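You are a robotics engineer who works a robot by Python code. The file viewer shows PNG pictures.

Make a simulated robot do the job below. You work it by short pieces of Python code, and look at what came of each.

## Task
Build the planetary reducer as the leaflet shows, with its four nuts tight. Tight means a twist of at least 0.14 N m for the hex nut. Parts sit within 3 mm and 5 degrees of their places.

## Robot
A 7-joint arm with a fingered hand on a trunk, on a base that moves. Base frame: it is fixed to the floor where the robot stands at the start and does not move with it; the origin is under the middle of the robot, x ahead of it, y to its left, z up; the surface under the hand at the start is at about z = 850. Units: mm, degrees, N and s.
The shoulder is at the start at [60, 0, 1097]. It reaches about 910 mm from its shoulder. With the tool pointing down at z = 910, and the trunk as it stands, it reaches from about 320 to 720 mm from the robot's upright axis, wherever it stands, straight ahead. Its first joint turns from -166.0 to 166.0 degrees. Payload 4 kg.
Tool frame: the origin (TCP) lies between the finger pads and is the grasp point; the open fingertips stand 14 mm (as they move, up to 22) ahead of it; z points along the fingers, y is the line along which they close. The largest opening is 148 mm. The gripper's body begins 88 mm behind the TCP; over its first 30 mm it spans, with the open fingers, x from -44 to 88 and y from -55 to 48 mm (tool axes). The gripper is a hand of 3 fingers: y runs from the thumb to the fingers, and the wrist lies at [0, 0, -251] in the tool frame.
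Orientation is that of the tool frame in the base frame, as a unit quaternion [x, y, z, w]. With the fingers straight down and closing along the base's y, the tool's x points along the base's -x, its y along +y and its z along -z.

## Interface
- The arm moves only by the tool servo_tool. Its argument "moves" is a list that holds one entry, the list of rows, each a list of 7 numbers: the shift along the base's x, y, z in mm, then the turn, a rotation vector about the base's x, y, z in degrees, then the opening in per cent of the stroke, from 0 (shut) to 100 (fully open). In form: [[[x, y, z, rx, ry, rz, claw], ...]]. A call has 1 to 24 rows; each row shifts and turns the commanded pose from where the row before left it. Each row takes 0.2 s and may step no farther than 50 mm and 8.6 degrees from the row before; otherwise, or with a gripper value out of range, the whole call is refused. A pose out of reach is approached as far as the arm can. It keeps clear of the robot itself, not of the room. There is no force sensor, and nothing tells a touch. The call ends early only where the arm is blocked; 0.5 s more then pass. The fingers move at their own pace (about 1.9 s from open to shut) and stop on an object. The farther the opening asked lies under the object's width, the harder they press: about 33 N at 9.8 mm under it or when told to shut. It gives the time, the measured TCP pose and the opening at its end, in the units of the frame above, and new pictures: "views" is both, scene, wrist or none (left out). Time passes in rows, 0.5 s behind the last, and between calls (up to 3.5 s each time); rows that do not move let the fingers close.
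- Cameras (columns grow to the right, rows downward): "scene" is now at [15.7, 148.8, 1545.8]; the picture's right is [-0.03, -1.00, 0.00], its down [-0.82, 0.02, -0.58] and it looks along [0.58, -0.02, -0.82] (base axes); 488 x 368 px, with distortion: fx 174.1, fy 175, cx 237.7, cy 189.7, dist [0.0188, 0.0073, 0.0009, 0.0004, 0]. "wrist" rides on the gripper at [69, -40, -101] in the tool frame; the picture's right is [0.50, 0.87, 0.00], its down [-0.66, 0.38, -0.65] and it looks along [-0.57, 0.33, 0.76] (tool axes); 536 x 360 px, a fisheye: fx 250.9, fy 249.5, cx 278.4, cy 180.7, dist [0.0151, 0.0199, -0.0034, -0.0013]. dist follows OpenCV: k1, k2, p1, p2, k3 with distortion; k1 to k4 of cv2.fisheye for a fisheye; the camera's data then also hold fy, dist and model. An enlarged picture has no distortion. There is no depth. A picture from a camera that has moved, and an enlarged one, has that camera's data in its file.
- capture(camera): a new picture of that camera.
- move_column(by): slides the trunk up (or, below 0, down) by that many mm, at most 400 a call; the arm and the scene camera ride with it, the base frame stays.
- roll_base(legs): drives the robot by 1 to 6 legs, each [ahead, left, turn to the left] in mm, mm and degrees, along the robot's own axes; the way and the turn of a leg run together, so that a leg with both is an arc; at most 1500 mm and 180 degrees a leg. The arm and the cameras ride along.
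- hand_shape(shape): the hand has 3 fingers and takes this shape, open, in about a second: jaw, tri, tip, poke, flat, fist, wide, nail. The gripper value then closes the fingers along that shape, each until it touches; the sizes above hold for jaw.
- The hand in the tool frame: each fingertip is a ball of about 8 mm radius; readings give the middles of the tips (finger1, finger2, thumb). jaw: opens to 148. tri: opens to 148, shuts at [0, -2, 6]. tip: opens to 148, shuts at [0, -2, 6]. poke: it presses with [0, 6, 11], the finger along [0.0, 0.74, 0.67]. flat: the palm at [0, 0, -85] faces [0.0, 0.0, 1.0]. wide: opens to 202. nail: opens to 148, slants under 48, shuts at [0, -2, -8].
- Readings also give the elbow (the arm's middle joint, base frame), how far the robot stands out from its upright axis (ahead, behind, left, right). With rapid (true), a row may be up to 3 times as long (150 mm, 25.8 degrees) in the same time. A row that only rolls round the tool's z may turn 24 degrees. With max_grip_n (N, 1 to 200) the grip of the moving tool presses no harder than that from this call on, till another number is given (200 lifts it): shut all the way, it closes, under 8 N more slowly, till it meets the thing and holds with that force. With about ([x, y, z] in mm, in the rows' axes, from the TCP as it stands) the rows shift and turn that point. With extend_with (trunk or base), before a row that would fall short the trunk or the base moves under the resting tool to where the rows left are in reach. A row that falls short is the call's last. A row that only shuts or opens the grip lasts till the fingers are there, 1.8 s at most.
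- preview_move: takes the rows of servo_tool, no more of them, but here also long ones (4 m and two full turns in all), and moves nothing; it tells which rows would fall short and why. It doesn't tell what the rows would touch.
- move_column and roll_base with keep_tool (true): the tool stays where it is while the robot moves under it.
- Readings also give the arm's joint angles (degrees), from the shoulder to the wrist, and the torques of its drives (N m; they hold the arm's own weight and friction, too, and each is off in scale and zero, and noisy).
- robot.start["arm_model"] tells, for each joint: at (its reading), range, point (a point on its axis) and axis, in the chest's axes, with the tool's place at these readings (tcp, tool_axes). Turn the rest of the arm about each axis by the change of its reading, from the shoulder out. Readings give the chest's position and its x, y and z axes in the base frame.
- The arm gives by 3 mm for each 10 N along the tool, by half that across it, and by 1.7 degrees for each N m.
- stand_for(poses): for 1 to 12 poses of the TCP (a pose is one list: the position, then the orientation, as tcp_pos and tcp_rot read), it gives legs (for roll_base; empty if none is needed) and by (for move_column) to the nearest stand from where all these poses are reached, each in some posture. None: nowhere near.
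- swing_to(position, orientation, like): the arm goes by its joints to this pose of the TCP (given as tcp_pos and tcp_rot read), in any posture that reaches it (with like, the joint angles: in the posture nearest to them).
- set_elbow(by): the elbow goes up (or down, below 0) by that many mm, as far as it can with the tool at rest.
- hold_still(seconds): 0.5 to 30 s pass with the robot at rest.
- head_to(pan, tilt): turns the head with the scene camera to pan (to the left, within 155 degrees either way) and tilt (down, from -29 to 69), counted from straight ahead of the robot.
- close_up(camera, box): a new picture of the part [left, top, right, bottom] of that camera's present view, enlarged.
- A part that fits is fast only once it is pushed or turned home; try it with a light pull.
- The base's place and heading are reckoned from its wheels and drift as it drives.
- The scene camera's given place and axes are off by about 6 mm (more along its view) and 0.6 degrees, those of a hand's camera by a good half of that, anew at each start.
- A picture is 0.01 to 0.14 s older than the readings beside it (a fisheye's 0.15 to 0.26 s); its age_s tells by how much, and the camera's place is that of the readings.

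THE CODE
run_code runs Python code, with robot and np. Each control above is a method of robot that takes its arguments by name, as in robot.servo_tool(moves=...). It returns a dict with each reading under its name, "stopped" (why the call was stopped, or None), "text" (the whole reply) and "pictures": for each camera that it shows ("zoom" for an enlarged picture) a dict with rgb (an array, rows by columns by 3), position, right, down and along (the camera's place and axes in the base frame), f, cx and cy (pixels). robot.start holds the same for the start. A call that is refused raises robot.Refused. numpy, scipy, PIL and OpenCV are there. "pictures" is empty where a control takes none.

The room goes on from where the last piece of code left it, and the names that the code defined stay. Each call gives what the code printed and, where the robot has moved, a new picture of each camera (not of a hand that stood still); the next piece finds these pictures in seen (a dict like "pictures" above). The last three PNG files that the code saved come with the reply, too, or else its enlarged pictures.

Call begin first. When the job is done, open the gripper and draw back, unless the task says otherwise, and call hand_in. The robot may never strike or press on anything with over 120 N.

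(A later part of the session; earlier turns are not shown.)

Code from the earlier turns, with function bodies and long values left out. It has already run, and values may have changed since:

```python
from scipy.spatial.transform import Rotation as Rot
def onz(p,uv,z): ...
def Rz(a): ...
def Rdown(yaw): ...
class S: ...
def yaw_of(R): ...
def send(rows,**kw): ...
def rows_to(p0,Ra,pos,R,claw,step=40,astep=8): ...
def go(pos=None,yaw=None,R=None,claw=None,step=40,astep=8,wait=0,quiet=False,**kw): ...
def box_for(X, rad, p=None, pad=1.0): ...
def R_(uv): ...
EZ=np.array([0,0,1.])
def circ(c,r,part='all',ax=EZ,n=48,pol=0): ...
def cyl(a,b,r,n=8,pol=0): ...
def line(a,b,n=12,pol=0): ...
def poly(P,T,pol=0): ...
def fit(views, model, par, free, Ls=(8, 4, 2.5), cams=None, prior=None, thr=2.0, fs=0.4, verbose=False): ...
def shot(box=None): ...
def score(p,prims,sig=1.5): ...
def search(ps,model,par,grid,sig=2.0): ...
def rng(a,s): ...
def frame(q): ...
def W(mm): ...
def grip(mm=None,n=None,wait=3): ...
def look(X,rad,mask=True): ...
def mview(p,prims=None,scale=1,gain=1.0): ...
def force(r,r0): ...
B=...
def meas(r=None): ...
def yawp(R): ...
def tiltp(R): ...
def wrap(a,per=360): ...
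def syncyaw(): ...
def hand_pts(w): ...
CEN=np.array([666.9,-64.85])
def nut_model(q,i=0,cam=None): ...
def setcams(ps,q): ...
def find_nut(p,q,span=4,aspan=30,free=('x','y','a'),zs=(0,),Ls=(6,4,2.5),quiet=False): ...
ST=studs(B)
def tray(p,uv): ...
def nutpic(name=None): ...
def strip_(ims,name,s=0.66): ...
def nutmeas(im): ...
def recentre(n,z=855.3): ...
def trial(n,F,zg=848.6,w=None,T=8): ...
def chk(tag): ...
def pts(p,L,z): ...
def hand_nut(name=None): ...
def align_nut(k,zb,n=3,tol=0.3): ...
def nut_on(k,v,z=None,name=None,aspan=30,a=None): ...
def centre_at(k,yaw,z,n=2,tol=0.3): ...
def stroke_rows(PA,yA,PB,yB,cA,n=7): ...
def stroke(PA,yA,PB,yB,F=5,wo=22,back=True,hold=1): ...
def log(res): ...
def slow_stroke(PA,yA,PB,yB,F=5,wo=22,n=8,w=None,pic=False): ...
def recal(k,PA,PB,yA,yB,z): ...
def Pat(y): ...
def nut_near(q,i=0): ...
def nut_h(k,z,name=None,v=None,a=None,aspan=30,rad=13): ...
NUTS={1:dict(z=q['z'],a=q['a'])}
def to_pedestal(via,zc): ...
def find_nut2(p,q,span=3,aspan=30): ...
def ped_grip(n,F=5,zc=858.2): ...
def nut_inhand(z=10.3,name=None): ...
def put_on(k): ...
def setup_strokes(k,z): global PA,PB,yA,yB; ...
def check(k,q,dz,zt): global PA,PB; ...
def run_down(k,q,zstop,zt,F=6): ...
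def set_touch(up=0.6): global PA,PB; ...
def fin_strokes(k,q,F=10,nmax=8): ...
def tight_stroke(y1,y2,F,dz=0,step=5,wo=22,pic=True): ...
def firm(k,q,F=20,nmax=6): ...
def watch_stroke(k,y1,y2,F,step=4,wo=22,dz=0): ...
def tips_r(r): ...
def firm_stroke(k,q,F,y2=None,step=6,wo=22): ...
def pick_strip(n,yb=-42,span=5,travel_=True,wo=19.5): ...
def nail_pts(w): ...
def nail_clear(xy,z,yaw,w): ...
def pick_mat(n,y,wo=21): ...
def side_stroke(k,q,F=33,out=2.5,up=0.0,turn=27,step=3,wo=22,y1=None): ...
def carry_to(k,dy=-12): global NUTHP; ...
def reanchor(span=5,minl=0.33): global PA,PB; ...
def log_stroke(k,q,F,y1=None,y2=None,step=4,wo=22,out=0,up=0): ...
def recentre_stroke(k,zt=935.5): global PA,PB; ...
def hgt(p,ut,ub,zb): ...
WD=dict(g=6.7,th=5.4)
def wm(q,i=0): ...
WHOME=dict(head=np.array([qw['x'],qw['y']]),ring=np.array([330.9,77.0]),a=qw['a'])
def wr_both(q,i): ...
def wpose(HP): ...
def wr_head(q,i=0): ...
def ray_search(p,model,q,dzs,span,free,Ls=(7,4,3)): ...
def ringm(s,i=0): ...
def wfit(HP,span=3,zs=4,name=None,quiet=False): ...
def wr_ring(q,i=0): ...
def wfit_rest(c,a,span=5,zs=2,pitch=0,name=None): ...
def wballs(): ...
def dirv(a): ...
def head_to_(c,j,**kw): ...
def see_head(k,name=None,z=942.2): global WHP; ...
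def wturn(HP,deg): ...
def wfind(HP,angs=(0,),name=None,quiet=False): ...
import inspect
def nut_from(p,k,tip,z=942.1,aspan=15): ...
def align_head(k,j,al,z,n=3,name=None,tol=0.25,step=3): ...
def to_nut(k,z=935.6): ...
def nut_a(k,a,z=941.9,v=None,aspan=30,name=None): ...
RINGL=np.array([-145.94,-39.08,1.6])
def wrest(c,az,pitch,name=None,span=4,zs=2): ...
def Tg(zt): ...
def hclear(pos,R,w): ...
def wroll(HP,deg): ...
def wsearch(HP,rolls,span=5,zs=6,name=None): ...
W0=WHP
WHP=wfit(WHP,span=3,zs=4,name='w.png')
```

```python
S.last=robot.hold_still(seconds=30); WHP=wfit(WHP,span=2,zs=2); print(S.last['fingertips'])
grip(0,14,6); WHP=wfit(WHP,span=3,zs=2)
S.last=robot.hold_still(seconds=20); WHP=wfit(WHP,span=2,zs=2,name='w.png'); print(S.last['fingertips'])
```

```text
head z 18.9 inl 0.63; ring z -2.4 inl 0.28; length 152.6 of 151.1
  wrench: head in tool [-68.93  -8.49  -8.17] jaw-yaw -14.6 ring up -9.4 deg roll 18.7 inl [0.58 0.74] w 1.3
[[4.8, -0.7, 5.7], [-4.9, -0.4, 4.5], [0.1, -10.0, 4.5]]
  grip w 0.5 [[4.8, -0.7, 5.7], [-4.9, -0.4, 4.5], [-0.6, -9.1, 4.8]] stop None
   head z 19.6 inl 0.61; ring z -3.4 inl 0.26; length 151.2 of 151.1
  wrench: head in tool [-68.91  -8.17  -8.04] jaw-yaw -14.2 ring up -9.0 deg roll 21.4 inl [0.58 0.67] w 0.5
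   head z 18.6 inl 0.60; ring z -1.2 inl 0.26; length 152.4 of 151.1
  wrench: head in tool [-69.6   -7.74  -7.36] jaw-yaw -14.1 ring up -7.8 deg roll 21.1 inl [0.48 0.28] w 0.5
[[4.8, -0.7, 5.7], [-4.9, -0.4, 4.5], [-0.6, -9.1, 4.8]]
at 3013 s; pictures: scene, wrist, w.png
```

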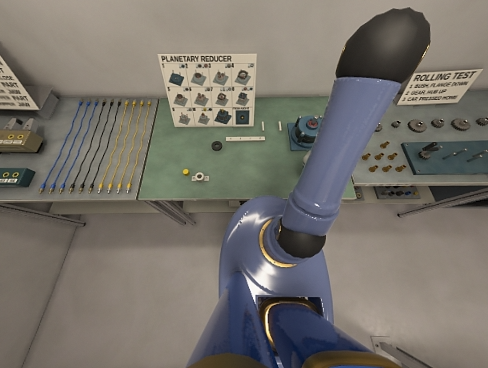

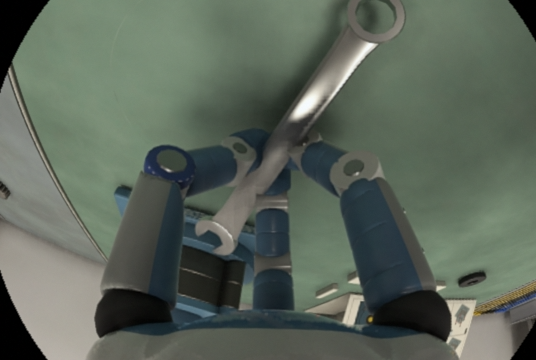

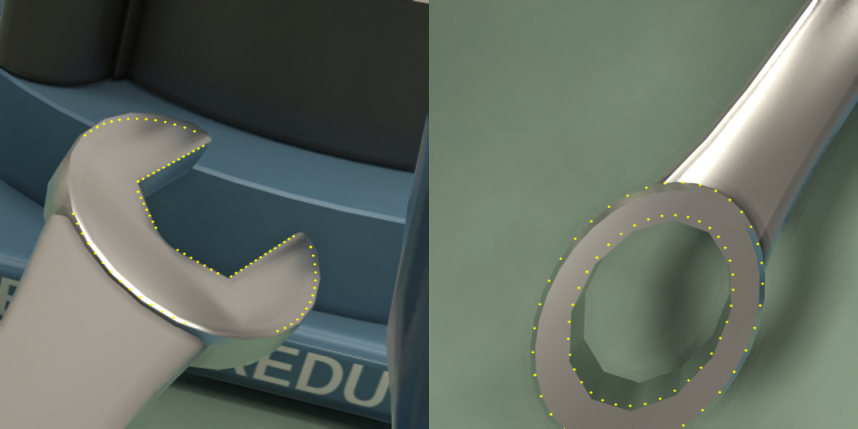

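```python
def wtrack(HP,name=None,quiet=False,starts=((0,0),(1,0),(-1,0),(0,1),(0,-1))):
    q=wpose(HP); c,R=frame(q); p0=look(c,22,mask=False); C=c+R@RINGL; p1=look(C,18,mask=False); best=None
    q0=search(p0,wr_head,q,dict(x=rng(2.5,0.5),y=rng(2.5,0.5)),2.); c1=np.array([q0['x'],q0['y'],q0['z']]); cam=np.asarray(p0['position'],float); ax=R[:,2]
    rm=lambda s,i=0:[circ([s['x'],s['y'],s['z']],7.33,n=36,ax=ax),circ(np.array([s['x'],s['y'],s['z']])-0.2*ax,10.2,n=36,ax=ax)]
    cand=[]
    for dx,dy in starts:
        s=search(p1,rm,dict(x=C[0]+1.5*dx,y=C[1]+1.5*dy,z=C[2]),dict(x=rng(1,0.5),y=rng(1,0.5)),2.)
        d=np.array([s['x'],s['y'],s['z']])-c1; dl=R@RINGL; Rn=Rot.from_rotvec(np.cross(dl,d)/np.linalg.norm(dl)/np.linalg.norm(d)).as_matrix()@R
        c2=cam+(c1-cam)*np.linalg.norm(dl)/np.linalg.norm(d); a=yawp(Rn); t=Rot.from_matrix(Rn@Rz(-a)).as_rotvec(degrees=True)
        q2,_,info=fit([p0,p1],wr_both,dict(x=c2[0],y=c2[1],z=c2[2],a=a,tx=t[0],ty=t[1]),['x','y','z','a','tx','ty'],Ls=(7,4,3)); cand.append((sum(info['inl']),q2,info))
    _,q2,info=max(cand,key=lambda o:o[0]); c,R=frame(q2); H=(S.R.T@(c-S.pos),S.R.T@R); h=R@RINGL; h[2]=0; h/=np.linalg.norm(h); n=R[:,2]
    S.winl=info['inl']; S.wd=(H[0]-HP[0],Rot.from_matrix(H[1]@HP[1].T).as_rotvec(degrees=True))
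    if not quiet: print('  wrench: head in tool',np.round(H[0],2),'ring up %.1f'%np.degrees(np.arcsin(-(n@h))),'roll %.1f'%np.degrees(np.arcsin(n@np.cross(EZ,h))),'moved',np.round(S.wd[0],1),np.round(S.wd[1],1),'inl',np.round(info['inl'],2),'w',S.last['gripper_width'])
    S.wq=q2; S.wim=[mview(p0,wr_head(q2))[::-1,::-1],mview(p1,wr_ring(q2))[::-1,::-1]]
    if name: strip_(S.wim,name,0.8)
    return H
WHP=wtrack(WHP,'w.png')
def wtool(c,j):
    R=Rz(j)@WHP[1].T; return np.asarray(c,float)-R@WHP[0],R
OUT={k:np.degrees(np.arctan2(*(ST[k]-CEN[:2])[::-1]))%360 for k in range(4)}; print(OUT)
for k in range(4):
    print('nut',k)
    for dp in (100,75,50,25,0,-25,-50,-75,-100):
        psi=OUT[k]+dp; j=psi-195; pos,R=wtool(np.r_[ST[k],942.5],j); cl=hclear(pos,R,2)
        st=robot.stand_for(poses=[[*(pos-S.off),*Rot.from_matrix(R).as_quat()]]) 
        print('  dp',dp,'psi %.0f j %.0f yaw %.0f'%(psi%360,wrap(j),yaw_of(R)),'clear',min(cl['body'],cl['studs'],cl['boss'],cl['shaft']),'wrist',np.round(pos-251*R[:,2]),{a:st.get(a) for a in ('legs','by')})
```

```text
wrench: head in tool [-68.9   -8.18  -8.03] ring up -8.9 roll 21.5 moved [ 0.7 -0.4 -0.7] [-0.3 -1.3  0.4] inl [0.61 0.71] w 0.5
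{0: np.float64(62.44844217380663), 1: np.float64(152.10719614515835), 2: np.float64(242.6531369889667), 3: np.float64(332.9912248699562)}
nut 0
  dp 100 psi 162 j -33 yaw -16 clear 9.1 wrist [ 660.  108. 1166.] {'legs': [[75.0, 0.0, 0.0]], 'by': 0.0}
  dp 75 psi 137 j -58 yaw -41 clear 28.8 wrist [ 710.  114. 1166.] {'legs': [[150.0, 0.0, 0.0]], 'by': 0.0}
  dp 50 psi 112 j -83 yaw -66 clear 28.8 wrist [ 759.   98. 1166.] {'legs': [[150.0, 0.0, 0.0]], 'by': 0.0}
  dp 25 psi 87 j -108 yaw -91 clear 28.8 wrist [ 796.   63. 1166.] {'legs': [[225.0, 0.0, 0.0]], 'by': 0.0}
  dp 0 psi 62 j -133 yaw -116 clear 28.8 wrist [ 815.   15. 1166.] {'legs': [[225.0, 0.0, 0.0]], 'by': 0.0}
  dp -25 psi 37 j -158 yaw -141 clear 25.0 wrist [ 813.  -36. 1166.] {'legs': [[225.0, 0.0, 0.0]], 'by': 0.0}
  dp -50 psi 12 j 177 yaw -166 clear 13.4 wrist [ 788.  -81. 1166.] {'legs': [[225.0, 0.0, 0.0]], 'by': 0.0}
  dp -75 psi 347 j 152 yaw 169 clear 1.7 wrist [ 747. -112. 1166.] {'legs': [[150.0, 0.0, 0.0]], 'by': 0.0}
  dp -100 psi 322 j 127 yaw 144 clear -9.8 wrist [ 697. -122. 1166.] {'legs': [[75.0, 0.0, 0.0]], 'by': 0.0}
nut 1
  dp 100 psi 252 j 57 yaw 73 clear 8.8 wrist [ 495.  -71. 1166.] {'legs': [], 'by': 0.0}
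  dp 75 psi 227 j 32 yaw 48 clear 28.8 wrist [ 489.  -21. 1166.] {'legs': [], 'by': 0.0}
  dp 50 psi 202 j 7 yaw 23 clear 28.8 wrist [ 505.   28. 1166.] {'legs': [], 'by': 0.0}
  dp 25 psi 177 j -18 yaw -2 clear 28.8 wrist [ 541.   65. 1166.] {'legs': [], 'by': 0.0}
  dp 0 psi 152 j -43 yaw -27 clear 28.8 wrist [ 588.   84. 1166.] {'legs': [], 'by': 0.0}
  dp -25 psi 127 j -68 yaw -52 clear 24.6 wrist [ 640.   81. 1166.] {'legs': [[75.0, 0.0, 0.0]], 'by': 0.0}
  dp -50 psi 102 j -93 yaw -77 clear 13.1 wrist [ 685.   56. 1166.] {'legs': [[75.0, 0.0, 0.0]], 'by': 0.0}
  dp -75 psi 77 j -118 yaw -102 clear 1.5 wrist [ 715.   15. 1166.] {'legs': [[75.0, -75.0, 0.0]], 'by': 0.0}
  dp -100 psi 52 j -143 yaw -127 clear -9.8 wrist [ 725.  -35. 1166.] {'legs': [[75.0, -75.0, 0.0]], 'by': 0.0}
nut 2
  dp 100 psi 343 j 148 yaw 164 clear 8.6 wrist [ 675. -236. 1166.] {'legs': [[75.0, -75.0, 0.0]], 'by': 0.0}
  dp 75 psi 318 j 123 yaw 139 clear 28.8 wrist [ 624. -243. 1166.] {'legs': [[75.0, 0.0, 0.0]], 'by': 0.0}
  dp 50 psi 293 j 98 yaw 114 clear 28.8 wrist [ 576. -227. 1166.] {'legs': [], 'by': 0.0}
  dp 25 psi 268 j 73 yaw 89 clear 28.8 wrist [ 538. -192. 1166.] {'legs': [], 'by': 0.0}
  dp 0 psi 243 j 48 yaw 64 clear 28.8 wrist [ 519. -144. 1166.] {'legs': [], 'by': 0.0}
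  dp -25 psi 218 j 23 yaw 39 clear 24.4 wrist [ 522.  -93. 1166.] {'legs': [], 'by': 0.0}
  dp -50 psi 193 j -2 yaw 14 clear 12.9 wrist [ 546.  -48. 1166.] {'legs': [], 'by': 0.0}
  dp -75 psi 168 j -27 yaw -11 clear 1.3 wrist [ 587.  -17. 1166.] {'legs': [], 'by': 0.0}
  dp -100 psi 143 j -52 yaw -36 clear -9.8 wrist [ 637.   -6. 1166.] {'legs': [], 'by': 0.0}
nut 3
  dp 100 psi 73 j -122 yaw -106 clear 8.9 wrist [ 839.  -56. 1166.] {'legs': [[225.0, 0.0, 0.0]], 'by': 0.0}
  dp 75 psi 48 j -147 yaw -131 clear 28.8 wrist [ 846. -107. 1166.] {'legs': [[300.0, 0.0, 0.0]], 'by': 0.0}
  dp 50 psi 23 j -172 yaw -156 clear 28.8 wrist [ 830. -155. 1166.] {'legs': [[300.0, 0.0, 0.0]], 'by': 0.0}
  dp 25 psi 358 j 163 yaw 179 clear 28.8 wrist [ 795. -193. 1166.] {'legs': [[225.0, 0.0, 0.0]], 'by': 0.0}
  dp 0 psi 333 j 138 yaw 154 clear 28.8 wrist [ 748. -212. 1166.] {'legs': [[225.0, 0.0, 0.0]], 'by': 0.0}
  dp -25 psi 308 j 113 yaw 129 clear 24.8 wrist [ 697. -210. 1166.] {'legs': [[75.0, -75.0, 0.0]], 'by': 0.0}
  dp -50 psi 283 j 88 yaw 104 clear 13.2 wrist [ 651. -186. 1166.] {'legs': [[75.0, 0.0, 0.0]], 'by': 0.0}
  dp -75 psi 258 j 63 yaw 79 clear 1.5 wrist [ 620. -145. 1166.] {'legs': [], 'by': 0.0}
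  dp -100 psi 233 j 38 yaw 54 clear -9.8 wrist [ 609.  -95. 1166.] {'legs': [], 'by': 0.0}
at 3013 s; pictures: scene, wrist, w.png
```

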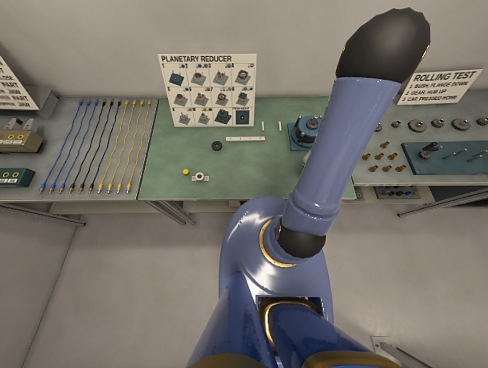

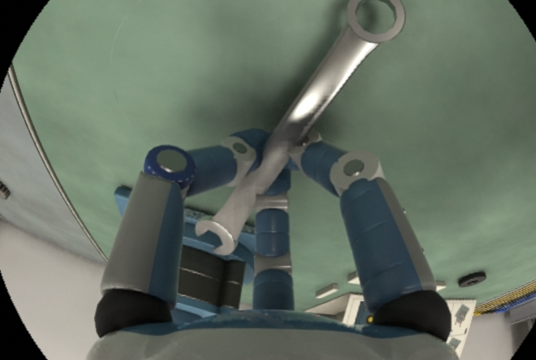

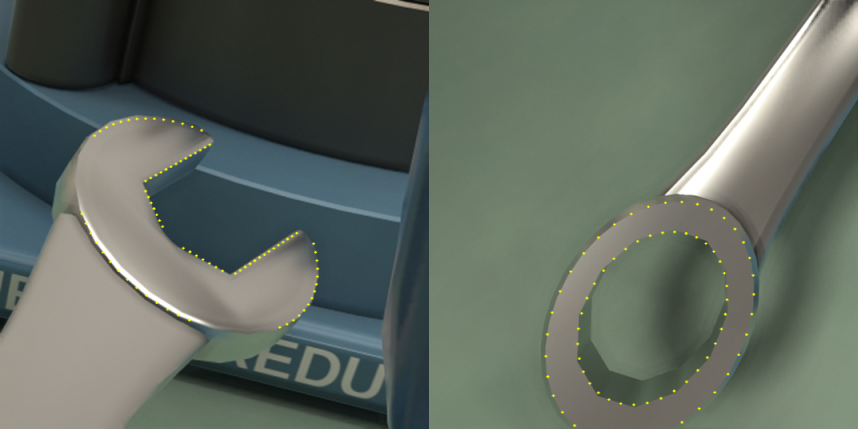

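```python
def see_head(k,name=None,track=True):
    global WHP
    if track: WHP=wtrack(WHP,starts=((0,0),(1,0),(-1,0)) )
    S.heldballs=wballs()
    t,Rt=meas(); t=S.pos+(t-S.pos); 
    c=S.pos+S.R@WHP[0]; R=S.R@WHP[1]
    # picture in the frame of the commanded pose: the stud's place in it gives the offset; its height comes from the arm's reading
    dz=(t+Rt@WHP[0])[2]-c[2]
    p=look([*((ST[k]+c[:2])/2),943],24,mask=False)
    zt=B['zt']-dz
    tipm=lambda q,i=0:[circ([q['x'],q['y'],zt],B['rt'],n=30),cyl([q['x'],q['y'],zt-1.3],[q['x'],q['y'],zt-4],3.9,n=6)]
    s=search(p,tipm,dict(x=ST[k][0],y=ST[k][1]),dict(x=rng(4,0.4),y=rng(4,0.4)),1.5); s,_,inf=fit([p],tipm,s,['x','y'],Ls=(4,2.5))
    j=yawp(R); e=c[:2]-[s['x'],s['y']]; u=dirv(j)[:2]; w=dirv(j+90)[:2]
    q=dict(x=s['x'],y=s['y'],z=NUTS[k]['z']-dz,a=NUTS[k]['a'],nobot=1)
    try: q=find_nut(p,q,span=0.1,aspan=30,zs=(0,),free=('a',),Ls=(4,2.5),quiet=True)
    except Exception as ex: print(ex); q['inl']=0
    print('  tip off',np.round([s['x']-ST[k][0],s['y']-ST[k][1]],2),'inl %.2f | head along %.2f lat %.2f z %.2f jaw %.1f tilt'%(inf['inl'][0],e@u,e@w,c[2]+dz,j),np.round(tiltp(Rt@WHP[1]),1),'| nut a %.1f inl %.2f'%(j+wrap(q['a']-j,60),q['inl']))
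    setcams([p],q); hq=dict(x=c[0],y=c[1],z=c[2],a=j,tx=tiltp(R)[0],ty=tiltp(R)[1])
    S.im=mview(p,wr_head(hq)+tipm(s)+nut_model(q)[:-1],gain=1.3)[::-1,::-1]; S.raw=np.clip(np.asarray(p['rgb'])*1.3,0,255).astype(np.uint8)[::-1,::-1]; S.ph=p; S.tip=s; S.nq=q
    if name: strip_([S.im,S.raw],name,1)
    return e@u,e@w,c[2]+dz,j
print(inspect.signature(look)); 
S.wc=np.zeros(3); S.wj=0.
k=1; j=48.6
go(S.pos+[0,0,40],step=15,quiet=True)
head_to_(np.r_[ST[k]-75*dirv(30)[:2],950],20,step=15)
head_to_(np.r_[ST[k]-45*dirv(j)[:2],952],j,step=15,wait=2)
WHP=wtrack(WHP)
head_to_(np.r_[ST[k]-24*dirv(j)[:2],947],j,step=6,wait=3)
print(see_head(1,'h1.png'), S.yaw, meas()[0]-S.pos)
```

```text
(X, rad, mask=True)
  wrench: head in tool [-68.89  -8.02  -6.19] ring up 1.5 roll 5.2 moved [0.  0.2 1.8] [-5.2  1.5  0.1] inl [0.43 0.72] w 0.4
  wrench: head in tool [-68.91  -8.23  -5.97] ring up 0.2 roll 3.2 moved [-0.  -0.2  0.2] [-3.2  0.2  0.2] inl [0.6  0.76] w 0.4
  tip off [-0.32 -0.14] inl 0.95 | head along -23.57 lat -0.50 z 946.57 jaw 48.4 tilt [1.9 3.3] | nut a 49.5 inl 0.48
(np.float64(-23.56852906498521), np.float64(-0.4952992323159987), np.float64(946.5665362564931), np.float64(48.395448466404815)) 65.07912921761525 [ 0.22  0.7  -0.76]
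at 3020 s; pictures: scene, wrist, h1.png
```

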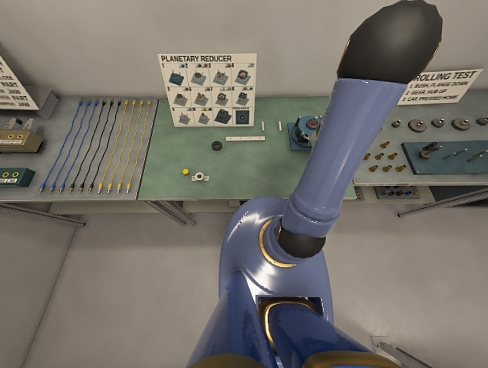

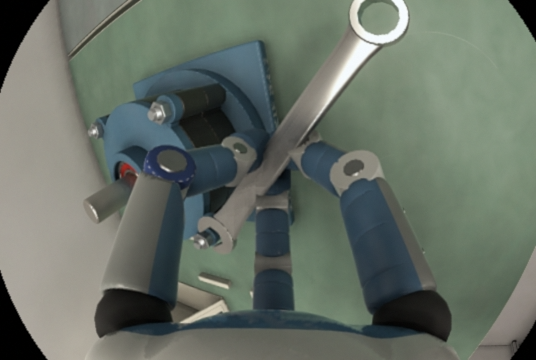

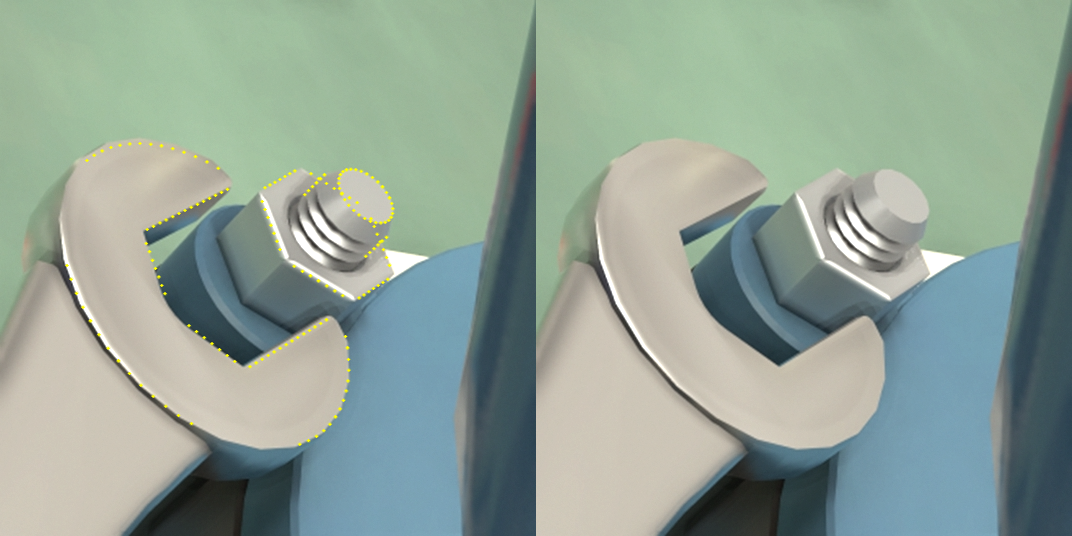

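```python
WHP=wtrack(WHP)
for i in range(3):
    S.last=robot.hold_still(seconds=3); WHP=wtrack(WHP,'w.png')
print(S.last['fingertips'])
```

```text
wrench: head in tool [-68.92  -8.25  -5.94] ring up 0.2 roll 3.3 moved [-0. -0.  0.] [-0.1  0.   0. ] inl [0.58 0.76] w 0.4
  wrench: head in tool [-68.92  -8.26  -5.93] ring up 0.2 roll 3.3 moved [-0. -0.  0.] [-0.1 -0.   0. ] inl [0.58 0.76] w 0.4
  wrench: head in tool [-68.92  -8.25  -5.93] ring up 0.2 roll 3.3 moved [-0.  0.  0.] [ 0.  0. -0.] inl [0.58 0.76] w 0.4
  wrench: head in tool [-68.93  -8.26  -5.93] ring up 0.2 roll 3.4 moved [-0. -0.  0.] [-0. -0.  0.] inl [0.6  0.76] w 0.4
[[4.8, -0.7, 5.7], [-4.9, -0.4, 4.5], [-0.6, -9.1, 4.8]]
at 3029 s; pictures: scene, wrist, w.png
```

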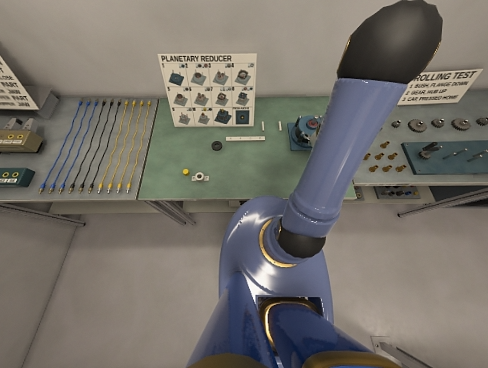

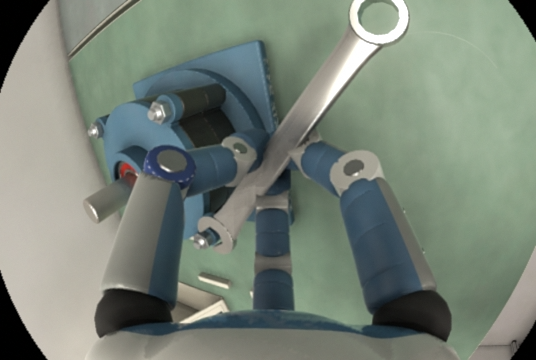

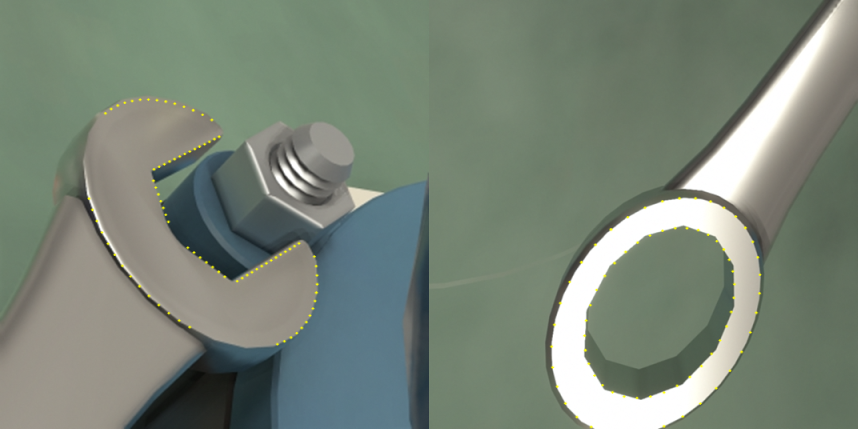

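```python
def step_head(k,j,al,z,name=None,step=3,corr=True):
    head_to_(np.r_[ST[k]+al*dirv(j)[:2],z],j,step=step,wait=3)
    a,l,zz,jj=see_head(k,name); ok=min(S.winl)>0.35 and np.linalg.norm(S.wd[0])<1.5 and np.linalg.norm(S.wd[1])<3
    if corr and ok and abs(l)<3 and abs(a-al)<3:
        S.wc=S.wc-np.r_[((a-al)*dirv(j)+l*dirv(j+90))[:2],zz-z]
    return ok,a,l,zz,jj
j=49.0
print(hclear(*wtool(np.r_[ST[1],942.5],j),2), [hclear(*wtool(np.r_[ST[1],942.5],jj),2)['shaft'] for jj in (-20,-40,-60,-80)])
print(step_head(1,j,-19,945,'h1.png'))
print(step_head(1,j,-18,943.5,'h1.png'),S.wc)
```

```text
{'body': 16.6, 'studs': 29.9, 'boss': 46.1, 'shaft': 59.9, 'flange': 37.9, 'mat': 64.1} [93.5, 85.3, 74.0, 60.0]
  wrench: head in tool [-68.92  -8.28  -5.86] ring up 0.0 roll 0.7 moved [ 0.  -0.   0.1] [-0.7  0.   0.1] inl [0.58 0.86] w 0.4
  tip off [1.69 1.05] inl 0.95 | head along -20.88 lat 0.52 z 945.13 jaw 48.9 tilt [0.8 0.9] | nut a 49.5 inl 0.68
(np.True_, np.float64(-20.884900469125082), np.float64(0.5189527187022815), np.float64(945.133558204638), np.float64(48.94602281467781))
  wrench: head in tool [-68.93  -8.28  -5.84] ring up 0.0 roll 0.2 moved [-0.  0.  0.] [-0.2  0.   0. ] inl [0.6  0.85] w 0.4
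  tip off [0.53 0.09] inl 0.88 | head along -16.52 lat -0.19 z 943.10 jaw 49.0 tilt [0.6 0.2] | nut a 49.4 inl 0.55
(np.True_, np.float64(-16.51976798639614), np.float64(-0.18951148618064584), np.float64(943.0964170447812), np.float64(48.9899030192409)) [0.51 0.09 0.27]
at 3031 s; pictures: scene, wrist, h1.png
```

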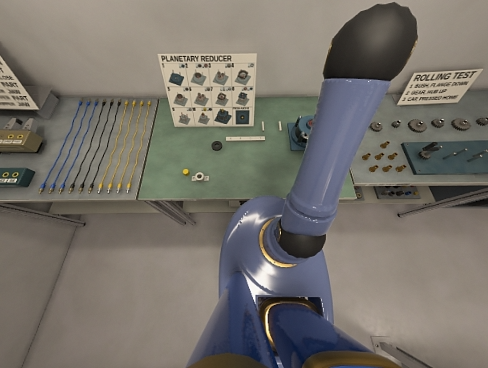

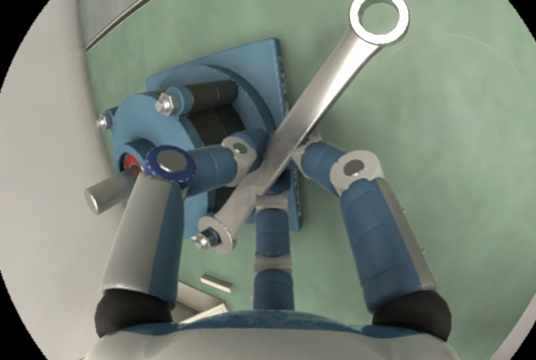

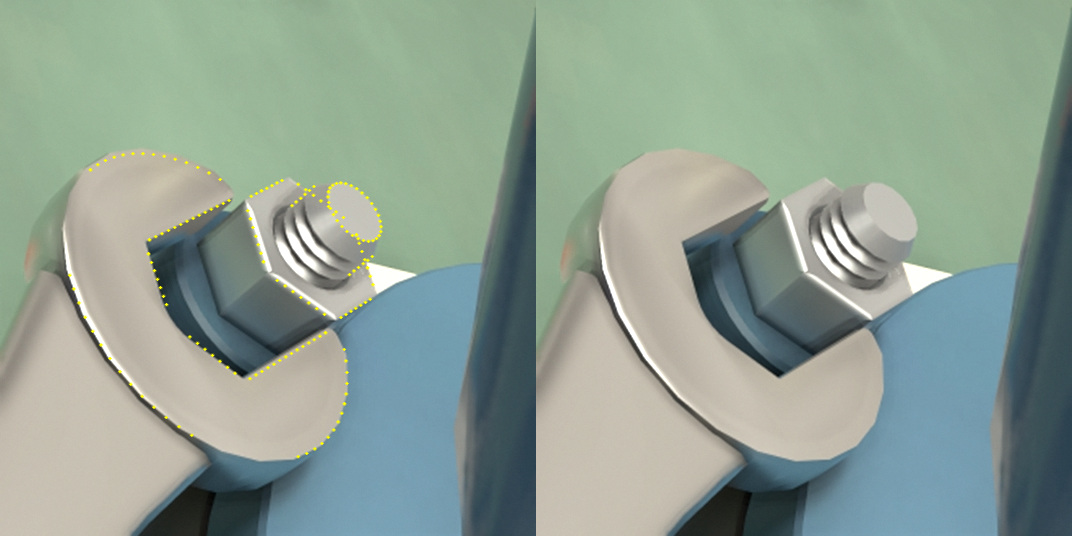

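```python
cam=np.asarray(S.ph['position'],float)-np.r_[ST[1],942]; print('cam along/lat/up',cam@dirv(j),cam@dirv(j+90),cam[2])
ims=[]; r0=S.last
def slide(k,j,als,z,gain=0.7):
    for al in als:
        head_to_(np.r_[ST[k]+al*dirv(j)[:2],z],j,step=1.0,wait=2)
        a,l,zz,jj=see_head(k); ims.append(S.raw); print('   al',al,'F',np.round(force(S.last,r0),1),'t',S.last['joint torques'][4:])
        if min(S.winl)<0.3 or np.linalg.norm(S.wd[0])>0.5 or np.linalg.norm(S.wd[1])>1.5: print('   wrench moved'); return False
        if abs(l)<2: S.wc=S.wc-gain*np.r_[(l*dirv(j+90))[:2],0.7*(zz-z)]
    return True
print(slide(1,j,[-15,-13.5,-12,-10.5],942.8)); strip_([im[60:476,60:476] for im in ims[-4:]],'h1.png',1)
```

```text
cam along/lat/up -155.16197625791034 -17.256399640880062 95.88184148370328
  wrench: head in tool [-69.   -10.61  -3.82] ring up 0.9 roll 1.1 moved [-0.1 -2.3  2. ] [-1.1  1.3  0.5] inl [0.15 0.18] w 0.0
  tip off [1.75 1.63] inl 0.55 | head along -15.94 lat -3.24 z 943.13 jaw 48.0 tilt [0.3 1.6] | nut a 47.9 inl 0.17
   al -15 F [ 0.5 -0.5 -1.2] t [0.18, -0.55, 0.04]
   wrench moved
False
at 3032 s; pictures: scene, wrist, h1.png
```

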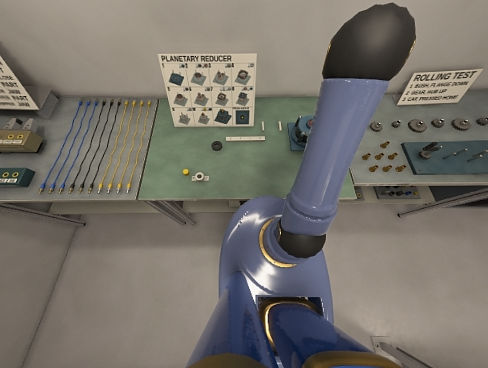

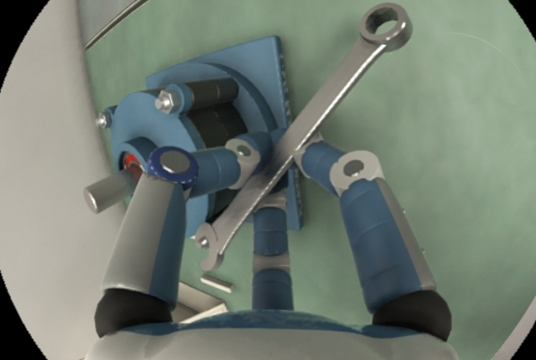

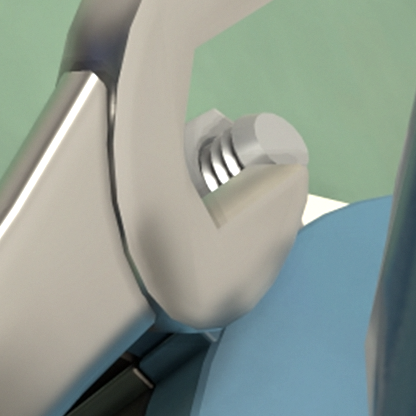

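```python
p=look([*((ST[1]+(S.pos+S.R@WHP[0])[:2])/2),946],36,mask=False); im0=np.asarray(p['rgb'])[::-1,::-1]
p=shot(box_for(S.pos+[0,0,4],25)); im1=np.asarray(p['rgb'])[::-1,::-1]
print(S.last['fingertips'],S.last['gripper_width'])
Wb=(np.array([-68.93,-8.28,-5.84]),WHP[1])
H=wsearch(Wb,np.arange(-120,-20,10.),span=9,name=None)
strip_([im0,im1]+S.wim,'w.png',0.8)
```

```text
[[4.0, -0.1, 6.1], [-3.1, -2.5, 4.1], [-0.3, -5.6, 2.5]] 0.0
[(np.float64(-120.0), 1.5, 1.6), (np.float64(-110.0), 1.5, 1.5), (np.float64(-100.0), 1.8, 1.8), (np.float64(-90.0), 2.3, 2.9), (np.float64(-80.0), 3.0, 3.7), (np.float64(-70.0), 1.9, 2.3), (np.float64(-60.0), 1.5, 1.8), (np.float64(-50.0), 1.3, 1.3), (np.float64(-40.0), 1.3, 1.6), (np.float64(-30.0), 1.2, 1.6)]
  wrench: head in tool [-74.75  -1.14 -12.77] ring [ 76.3   2.7 -13.8] jaw-yaw -15.0 ring up -0.9 deg roll 81.2 inl [0.11 0.33] w 0.0
at 3032 s; pictures: w.png
```

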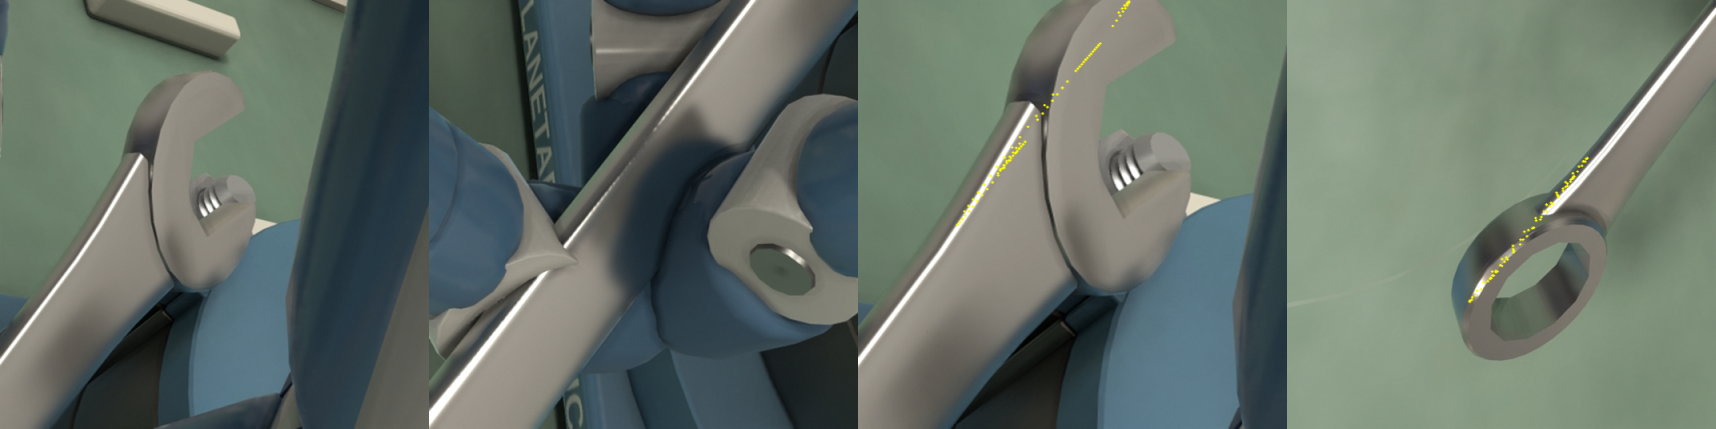

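```python
S.heldballs=None; S.wc=np.zeros(3)
go(S.pos-10*dirv(60)+[0,0,9],step=2,quiet=True)
go(S.pos-35*dirv(55)+[0,0,3],step=6,quiet=True,wait=1)
print(S.last['gripper_width'],S.last['fingertips'],S.pos,S.yaw)
# hand upright, handle along +x, low over the mat
go(np.array([470,-110,925.]),R=Rdown(40),step=10,astep=5,quiet=True); syncyaw()
go(np.array([440,-60,895.]),R=Rdown(11.4),step=10,astep=5,wait=2); syncyaw()
print(S.last['gripper_width'],S.last['fingertips'])
p=shot(box_for(S.pos+S.R@[-70,-5,-8],30)); p1=shot(box_for(S.pos+S.R@[80,-5,-8],25)); strip_([np.asarray(x['rgb'])[::-1,::-1] for x in (p,p1)],'w.png',1)
```

```text
0.0 [[4.0, -0.1, 6.1], [-3.1, -2.5, 4.1], [-0.3, -5.6, 2.5]] [ 540.96 -142.79  944.04] 65.7977377061957
t=3040 cmd [440. -60. 895.] yaw 11.4 | err [-0.1   0.75 -0.5 ] [ 0.84 -0.38 -0.49] | w 0.0 | stop None
0.0 [[4.0, -0.1, 6.1], [-3.1, -2.5, 4.1], [-0.3, -5.6, 2.5]]
at 3040 s; pictures: scene, wrist, w.png
```

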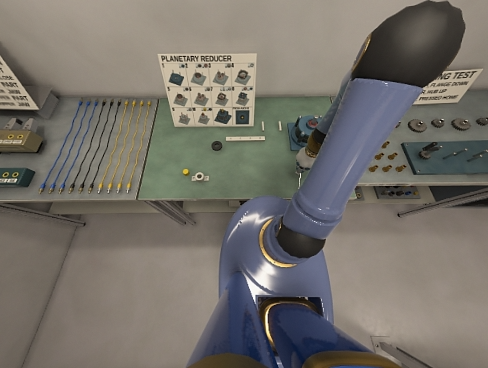

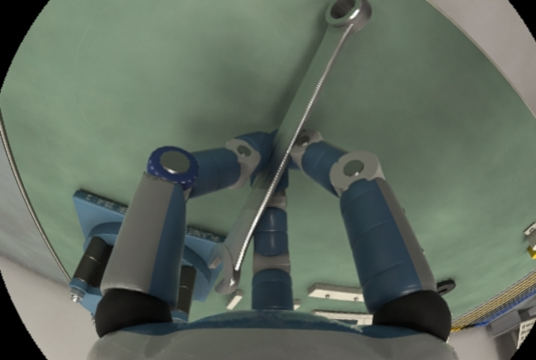

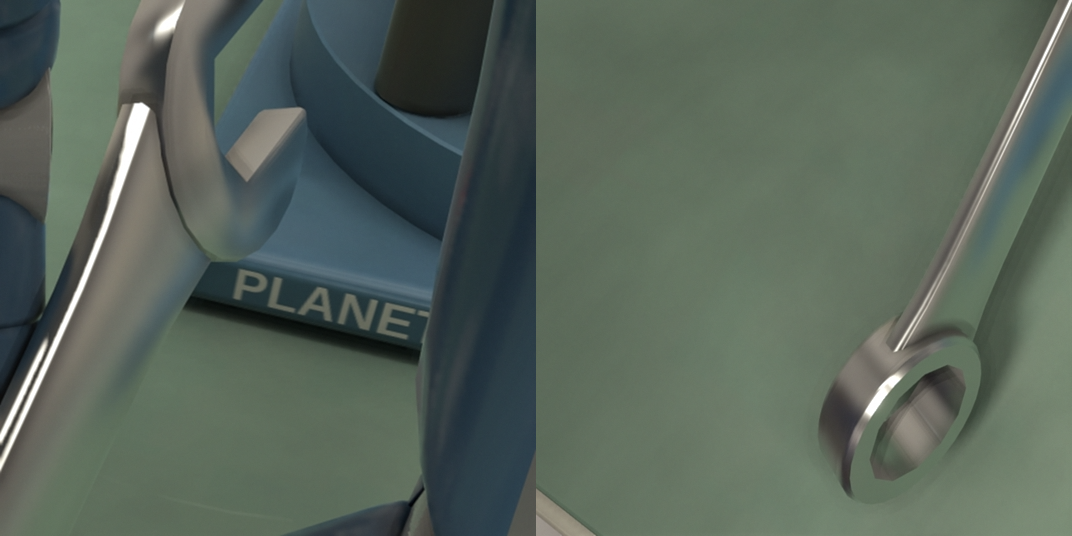

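```python
p0=shot(box_for(S.pos+S.R@[-72,-5,-14],32)); p1=shot(box_for(S.pos+S.R@[80,-3,-4],22))
res=[]
for ro in (70,78,86,94):
    Rw_=Rz(11.4)@Rot.from_euler('x',ro,degrees=True).as_matrix()@Rz(-15)
    ax=Rw_[:,2]; c0=S.pos+S.R@[-72,-6,-12]; C0=S.pos+S.R@[79,-6,-4]
    rm=lambda s,i=0:[circ([s['x'],s['y'],s['z']],7.33,n=36,ax=ax),circ([s['x'],s['y'],s['z']],10.0,n=36,ax=ax)]
    s=search(p1,rm,dict(x=C0[0],y=C0[1],z=C0[2]),dict(y=rng(10,1),z=rng(14,1)),3.)
    def hm(q,i=0):
        cc=np.array([q['x'],q['y'],q['z']]); a=yawp(Rw_); 
        g=WD['g']; P=lambda x,y:cc+Rw_@[x,y,0]; out=[]
        for sg in (1,-1): out+= [line(P(-3.5,sg*g),P(8.8,sg*g),n=14),line(P(-4.7,sg*(g-1)),P(-6.7,sg*1.6),n=7)]
        t=np.radians(np.r_[np.linspace(38,100,14),np.linspace(-100,-38,14),np.linspace(150,215,14)]); E=np.c_[np.cos(t),np.sin(t),0*t]; T=np.c_[-np.sin(t),np.cos(t),0*t]
        out.append(poly(cc+(np.array([WD['cx'],0,0])+WD['R']*E)@Rw_.T,T@Rw_.T)); return out
    h=search(p0,hm,dict(x=c0[0],y=c0[1],z=c0[2]),dict(y=rng(10,1),z=rng(14,1)),3.)
    res.append((score(p0,hm(h),3.)+score(p1,rm(s),3.),ro,mview(p0,hm(h))[::-1,::-1],mview(p1,rm(s))[::-1,::-1]))
    print(ro,round(score(p0,hm(h),3.),2),round(score(p1,rm(s),3.),2),np.round(S.R.T@(np.array([h['x'],h['y'],h['z']])-S.pos),1),np.round(S.R.T@(np.array([s['x'],s['y'],s['z']])-S.pos),1))
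b=max(res,key=lambda r:r[0]); strip_([b[2],b[3]],'w.png',1)
```

```text
70 1.46 1.83 [-73.8   2.8 -26. ] [ 80.4 -12.9   6. ]
78 1.54 1.57 [-73.   -1.1 -26. ] [ 80.2 -11.9   6. ]
86 1.28 1.71 [-73.6   1.8 -26. ] [78.8 -5.   6. ]
94 1.6 1.77 [-73.2  -0.1 -17. ] [79.6 -8.9 10. ]
at 3040 s; pictures: w.png
```

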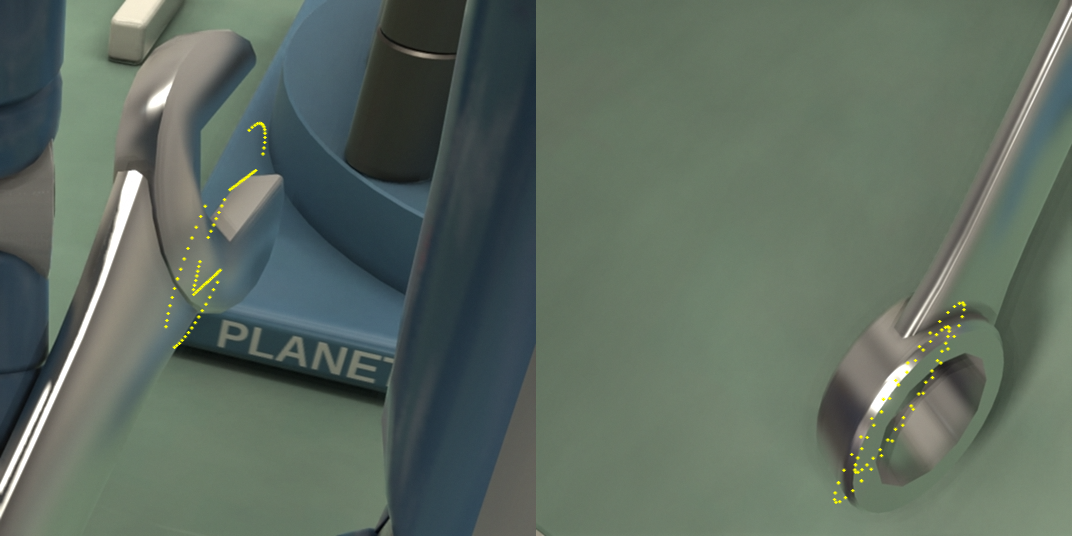

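```python
res=[]
for ro in (66,74,82):
    ax=(Rz(11.4)@Rot.from_euler('x',ro,degrees=True).as_matrix())[:,2]
    rm=lambda s,i=0,ax=ax:[circ([s['x'],s['y'],s['z']],7.0,n=36,ax=ax),circ([s['x'],s['y'],s['z']],9.7,n=36,ax=ax)]
    cam=np.asarray(p1['position'],float)
    for z in (870,876,882,888,894):
        C0=np.ravel(onz(p1,R_(np.array([[392.,420.]])),z))
        s=search(p1,rm,dict(x=C0[0],y=C0[1],z=z),dict(x=rng(2,0.5),y=rng(2,0.5)),2.)
        res.append((score(p1,rm(s),2.),ro,s,ax))
res.sort(key=lambda r:-r[0])
for r in res[:4]: print(round(r[0],2),r[1],np.round(S.R.T@(np.array([r[2][k] for k in 'xyz'])-S.pos),1))
ax=res[0][3]; s=res[0][2]
strip_([mview(p1,[circ([s['x'],s['y'],s['z']],7.0,n=36,ax=ax),circ([s['x'],s['y'],s['z']],9.7,n=36,ax=ax)])[::-1,::-1]],'w.png',1)
RC=S.R.T@(np.array([s[k] for k in 'xyz'])-S.pos-4.4*ax)
```

```text
1.79 66 [ 78.4 -13.    7. ]
1.74 66 [ 81.1 -11.2  19. ]
1.73 66 [81.7 -9.5 25. ]
1.72 66 [ 79.3 -12.2  13. ]
at 3040 s; pictures: w.png
```

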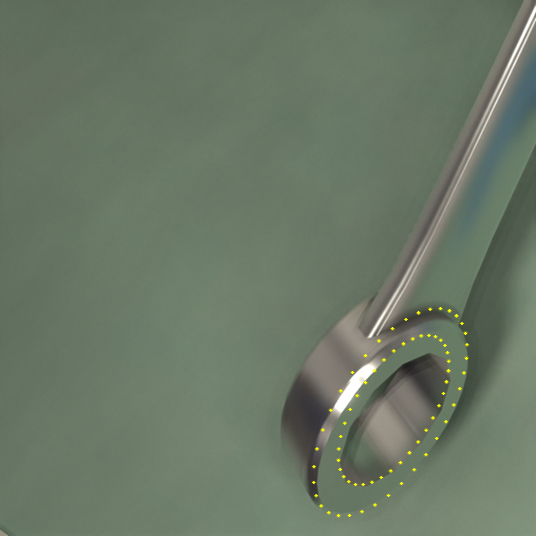

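```python
dH=dirv(11.4); mid=np.r_[WHOME['head'],0]-70*dH
Rl=Rz(11.4)@Rot.from_euler('x',45,degrees=True).as_matrix()@Rot.from_euler('y',8,degrees=True).as_matrix()@Rz(-11.4)@Rdown(11.4)
hd=np.array([-70,-2,-18.]); 
print('ring',Rl@RC,'head',Rl@hd,'tool z',Rl[:,2])
for w in (0,25): print(w,hclear(np.r_[mid[:2],880],Rl,w))
tgt=np.r_[mid[:2]+12*dirv(101.4)[:2],905]
rows=rows_to(S.pos,S.R,tgt,Rl,0,40,8); pr=robot.preview_move(moves=[[[float(v) for v in x] for x in rows]]); print(pr['text'])
```

```text
ring [-75.79 -23.35  -4.78] head [71.82  7.21  4.3 ] tool z [-0.27  0.66 -0.7 ]
0 {'body': 127.1, 'studs': 110.8, 'boss': 157.5, 'shaft': 174.5, 'flange': 131.9, 'mat': 8.5}
25 {'body': 127.1, 'studs': 110.8, 'boss': 157.5, 'shaft': 174.5, 'flange': 131.9, 'mat': 1.7}
every row is in reach
fingertips at the last pose, as now bent (base frame): [[402.0, 111.0, 901.0], [409.0, 110.0, 900.0], [407.0, 106.0, 899.0]]
at 3040 s; pictures: scene, wrist
```

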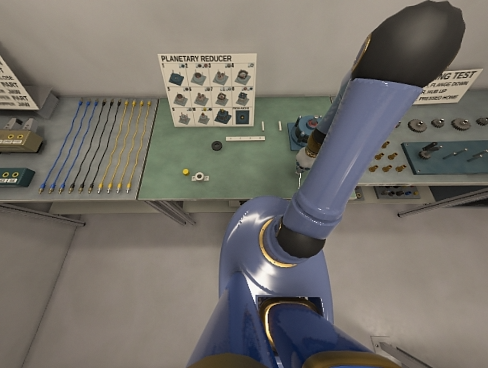

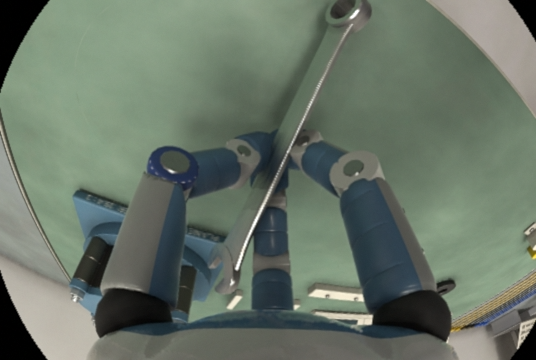

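```python
Rl=Rz(11.4)@Rot.from_euler('x',42,degrees=True).as_matrix()@Rot.from_euler('y',10,degrees=True).as_matrix()@Rz(-11.4)@Rdown(11.4)
P=np.asarray(hand_pts(0)); X=P[:,:3]@Rl.T; i=np.argsort(X[:,2]-P[:,3])[:4]; print(P[i],(X[:,2]-P[:,3])[i])
go(np.r_[tgt[:2],900],step=12,quiet=True)
go(np.r_[tgt[:2],900],R=Rl,astep=4,quiet=True,wait=2); syncyaw()
r0=S.last
go(np.r_[tgt[:2],874],step=4,wait=3); print(force(S.last,r0),S.last['fingertips'])
p=shot(box_for(S.pos+S.R@[-70,-5,-14],32)); p1=shot(box_for(S.pos+S.R@RC,28)); strip_([np.asarray(x['rgb'])[::-1,::-1] for x in (p,p1)],'w.png',1)
```

```text
[[ -0.   -26.92 -11.37  10.  ]
 [ -0.   -24.56  -9.08   9.81]
 [ -0.   -22.19  -6.78   9.62]
 [ -0.   -19.83  -4.48   9.44]] [-19.69 -19.6  -19.51 -19.42]
t=3048 cmd [407.92 105.25 874.  ] yaw 15.2 | err [ 0.18 -1.1  -0.8 ] [ 0.22  0.3  -0.84] | w 0.0 | stop None
[ 0.53  0.36 -0.48] [[2.1, 0.0, 4.3], [-6.0, 0.2, 6.0], [-0.1, -4.9, 2.6]]
at 3048 s; pictures: scene, wrist, w.png
```

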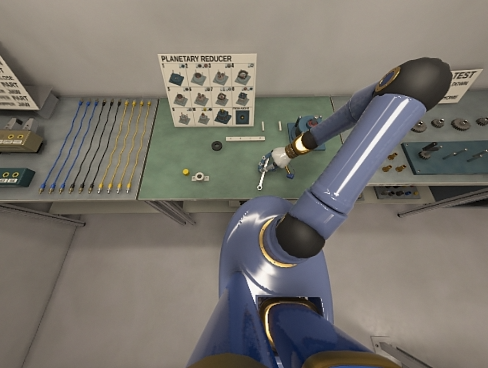

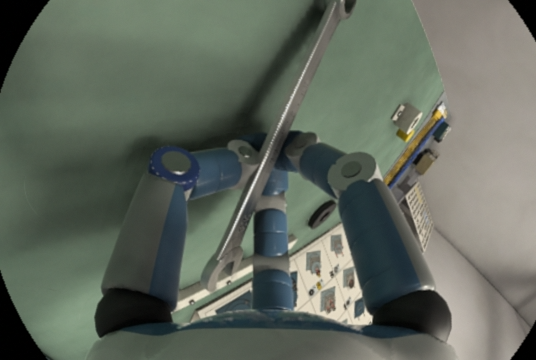

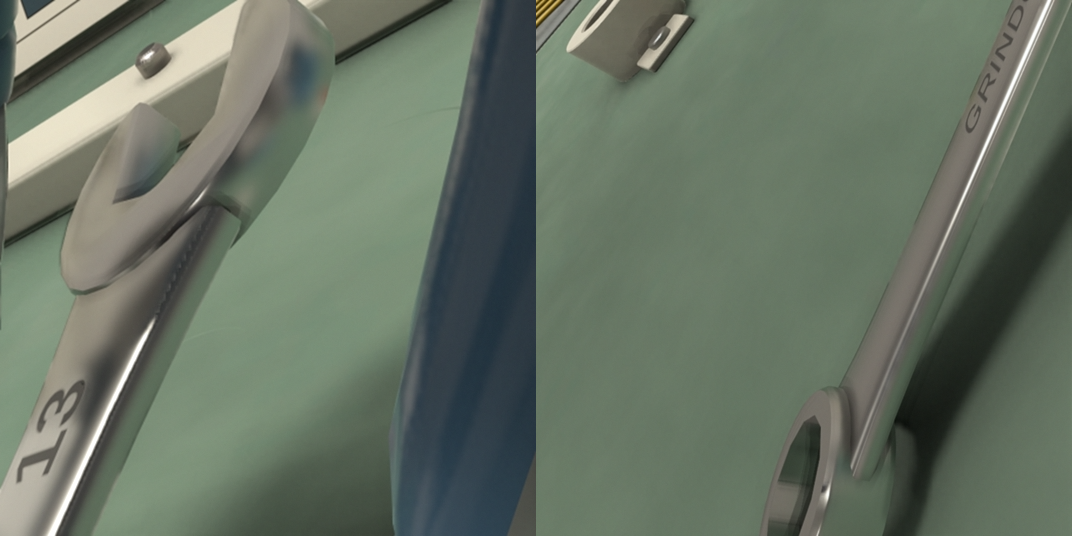

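```python
rows=[[0,0,1.6,0,0,0,W(5*(i+1))] for i in range(5)]+[[0]*6+[W(25)]]*2
send(rows); p=shot(box_for(S.pos+[0,0,-12],100)); im0=np.asarray(p['rgb'])[::-1,::-1]
go(S.pos-22*dirv(101.4)+[0,0,1],step=3,wait=2,quiet=True)
p=shot(box_for(S.pos+[0,10,-15],100)); im1=np.asarray(p['rgb'])[::-1,::-1]
strip_([im0,im1],'w.png',1.2)
```

```text
at 3052 s; pictures: scene, wrist, w.png
```

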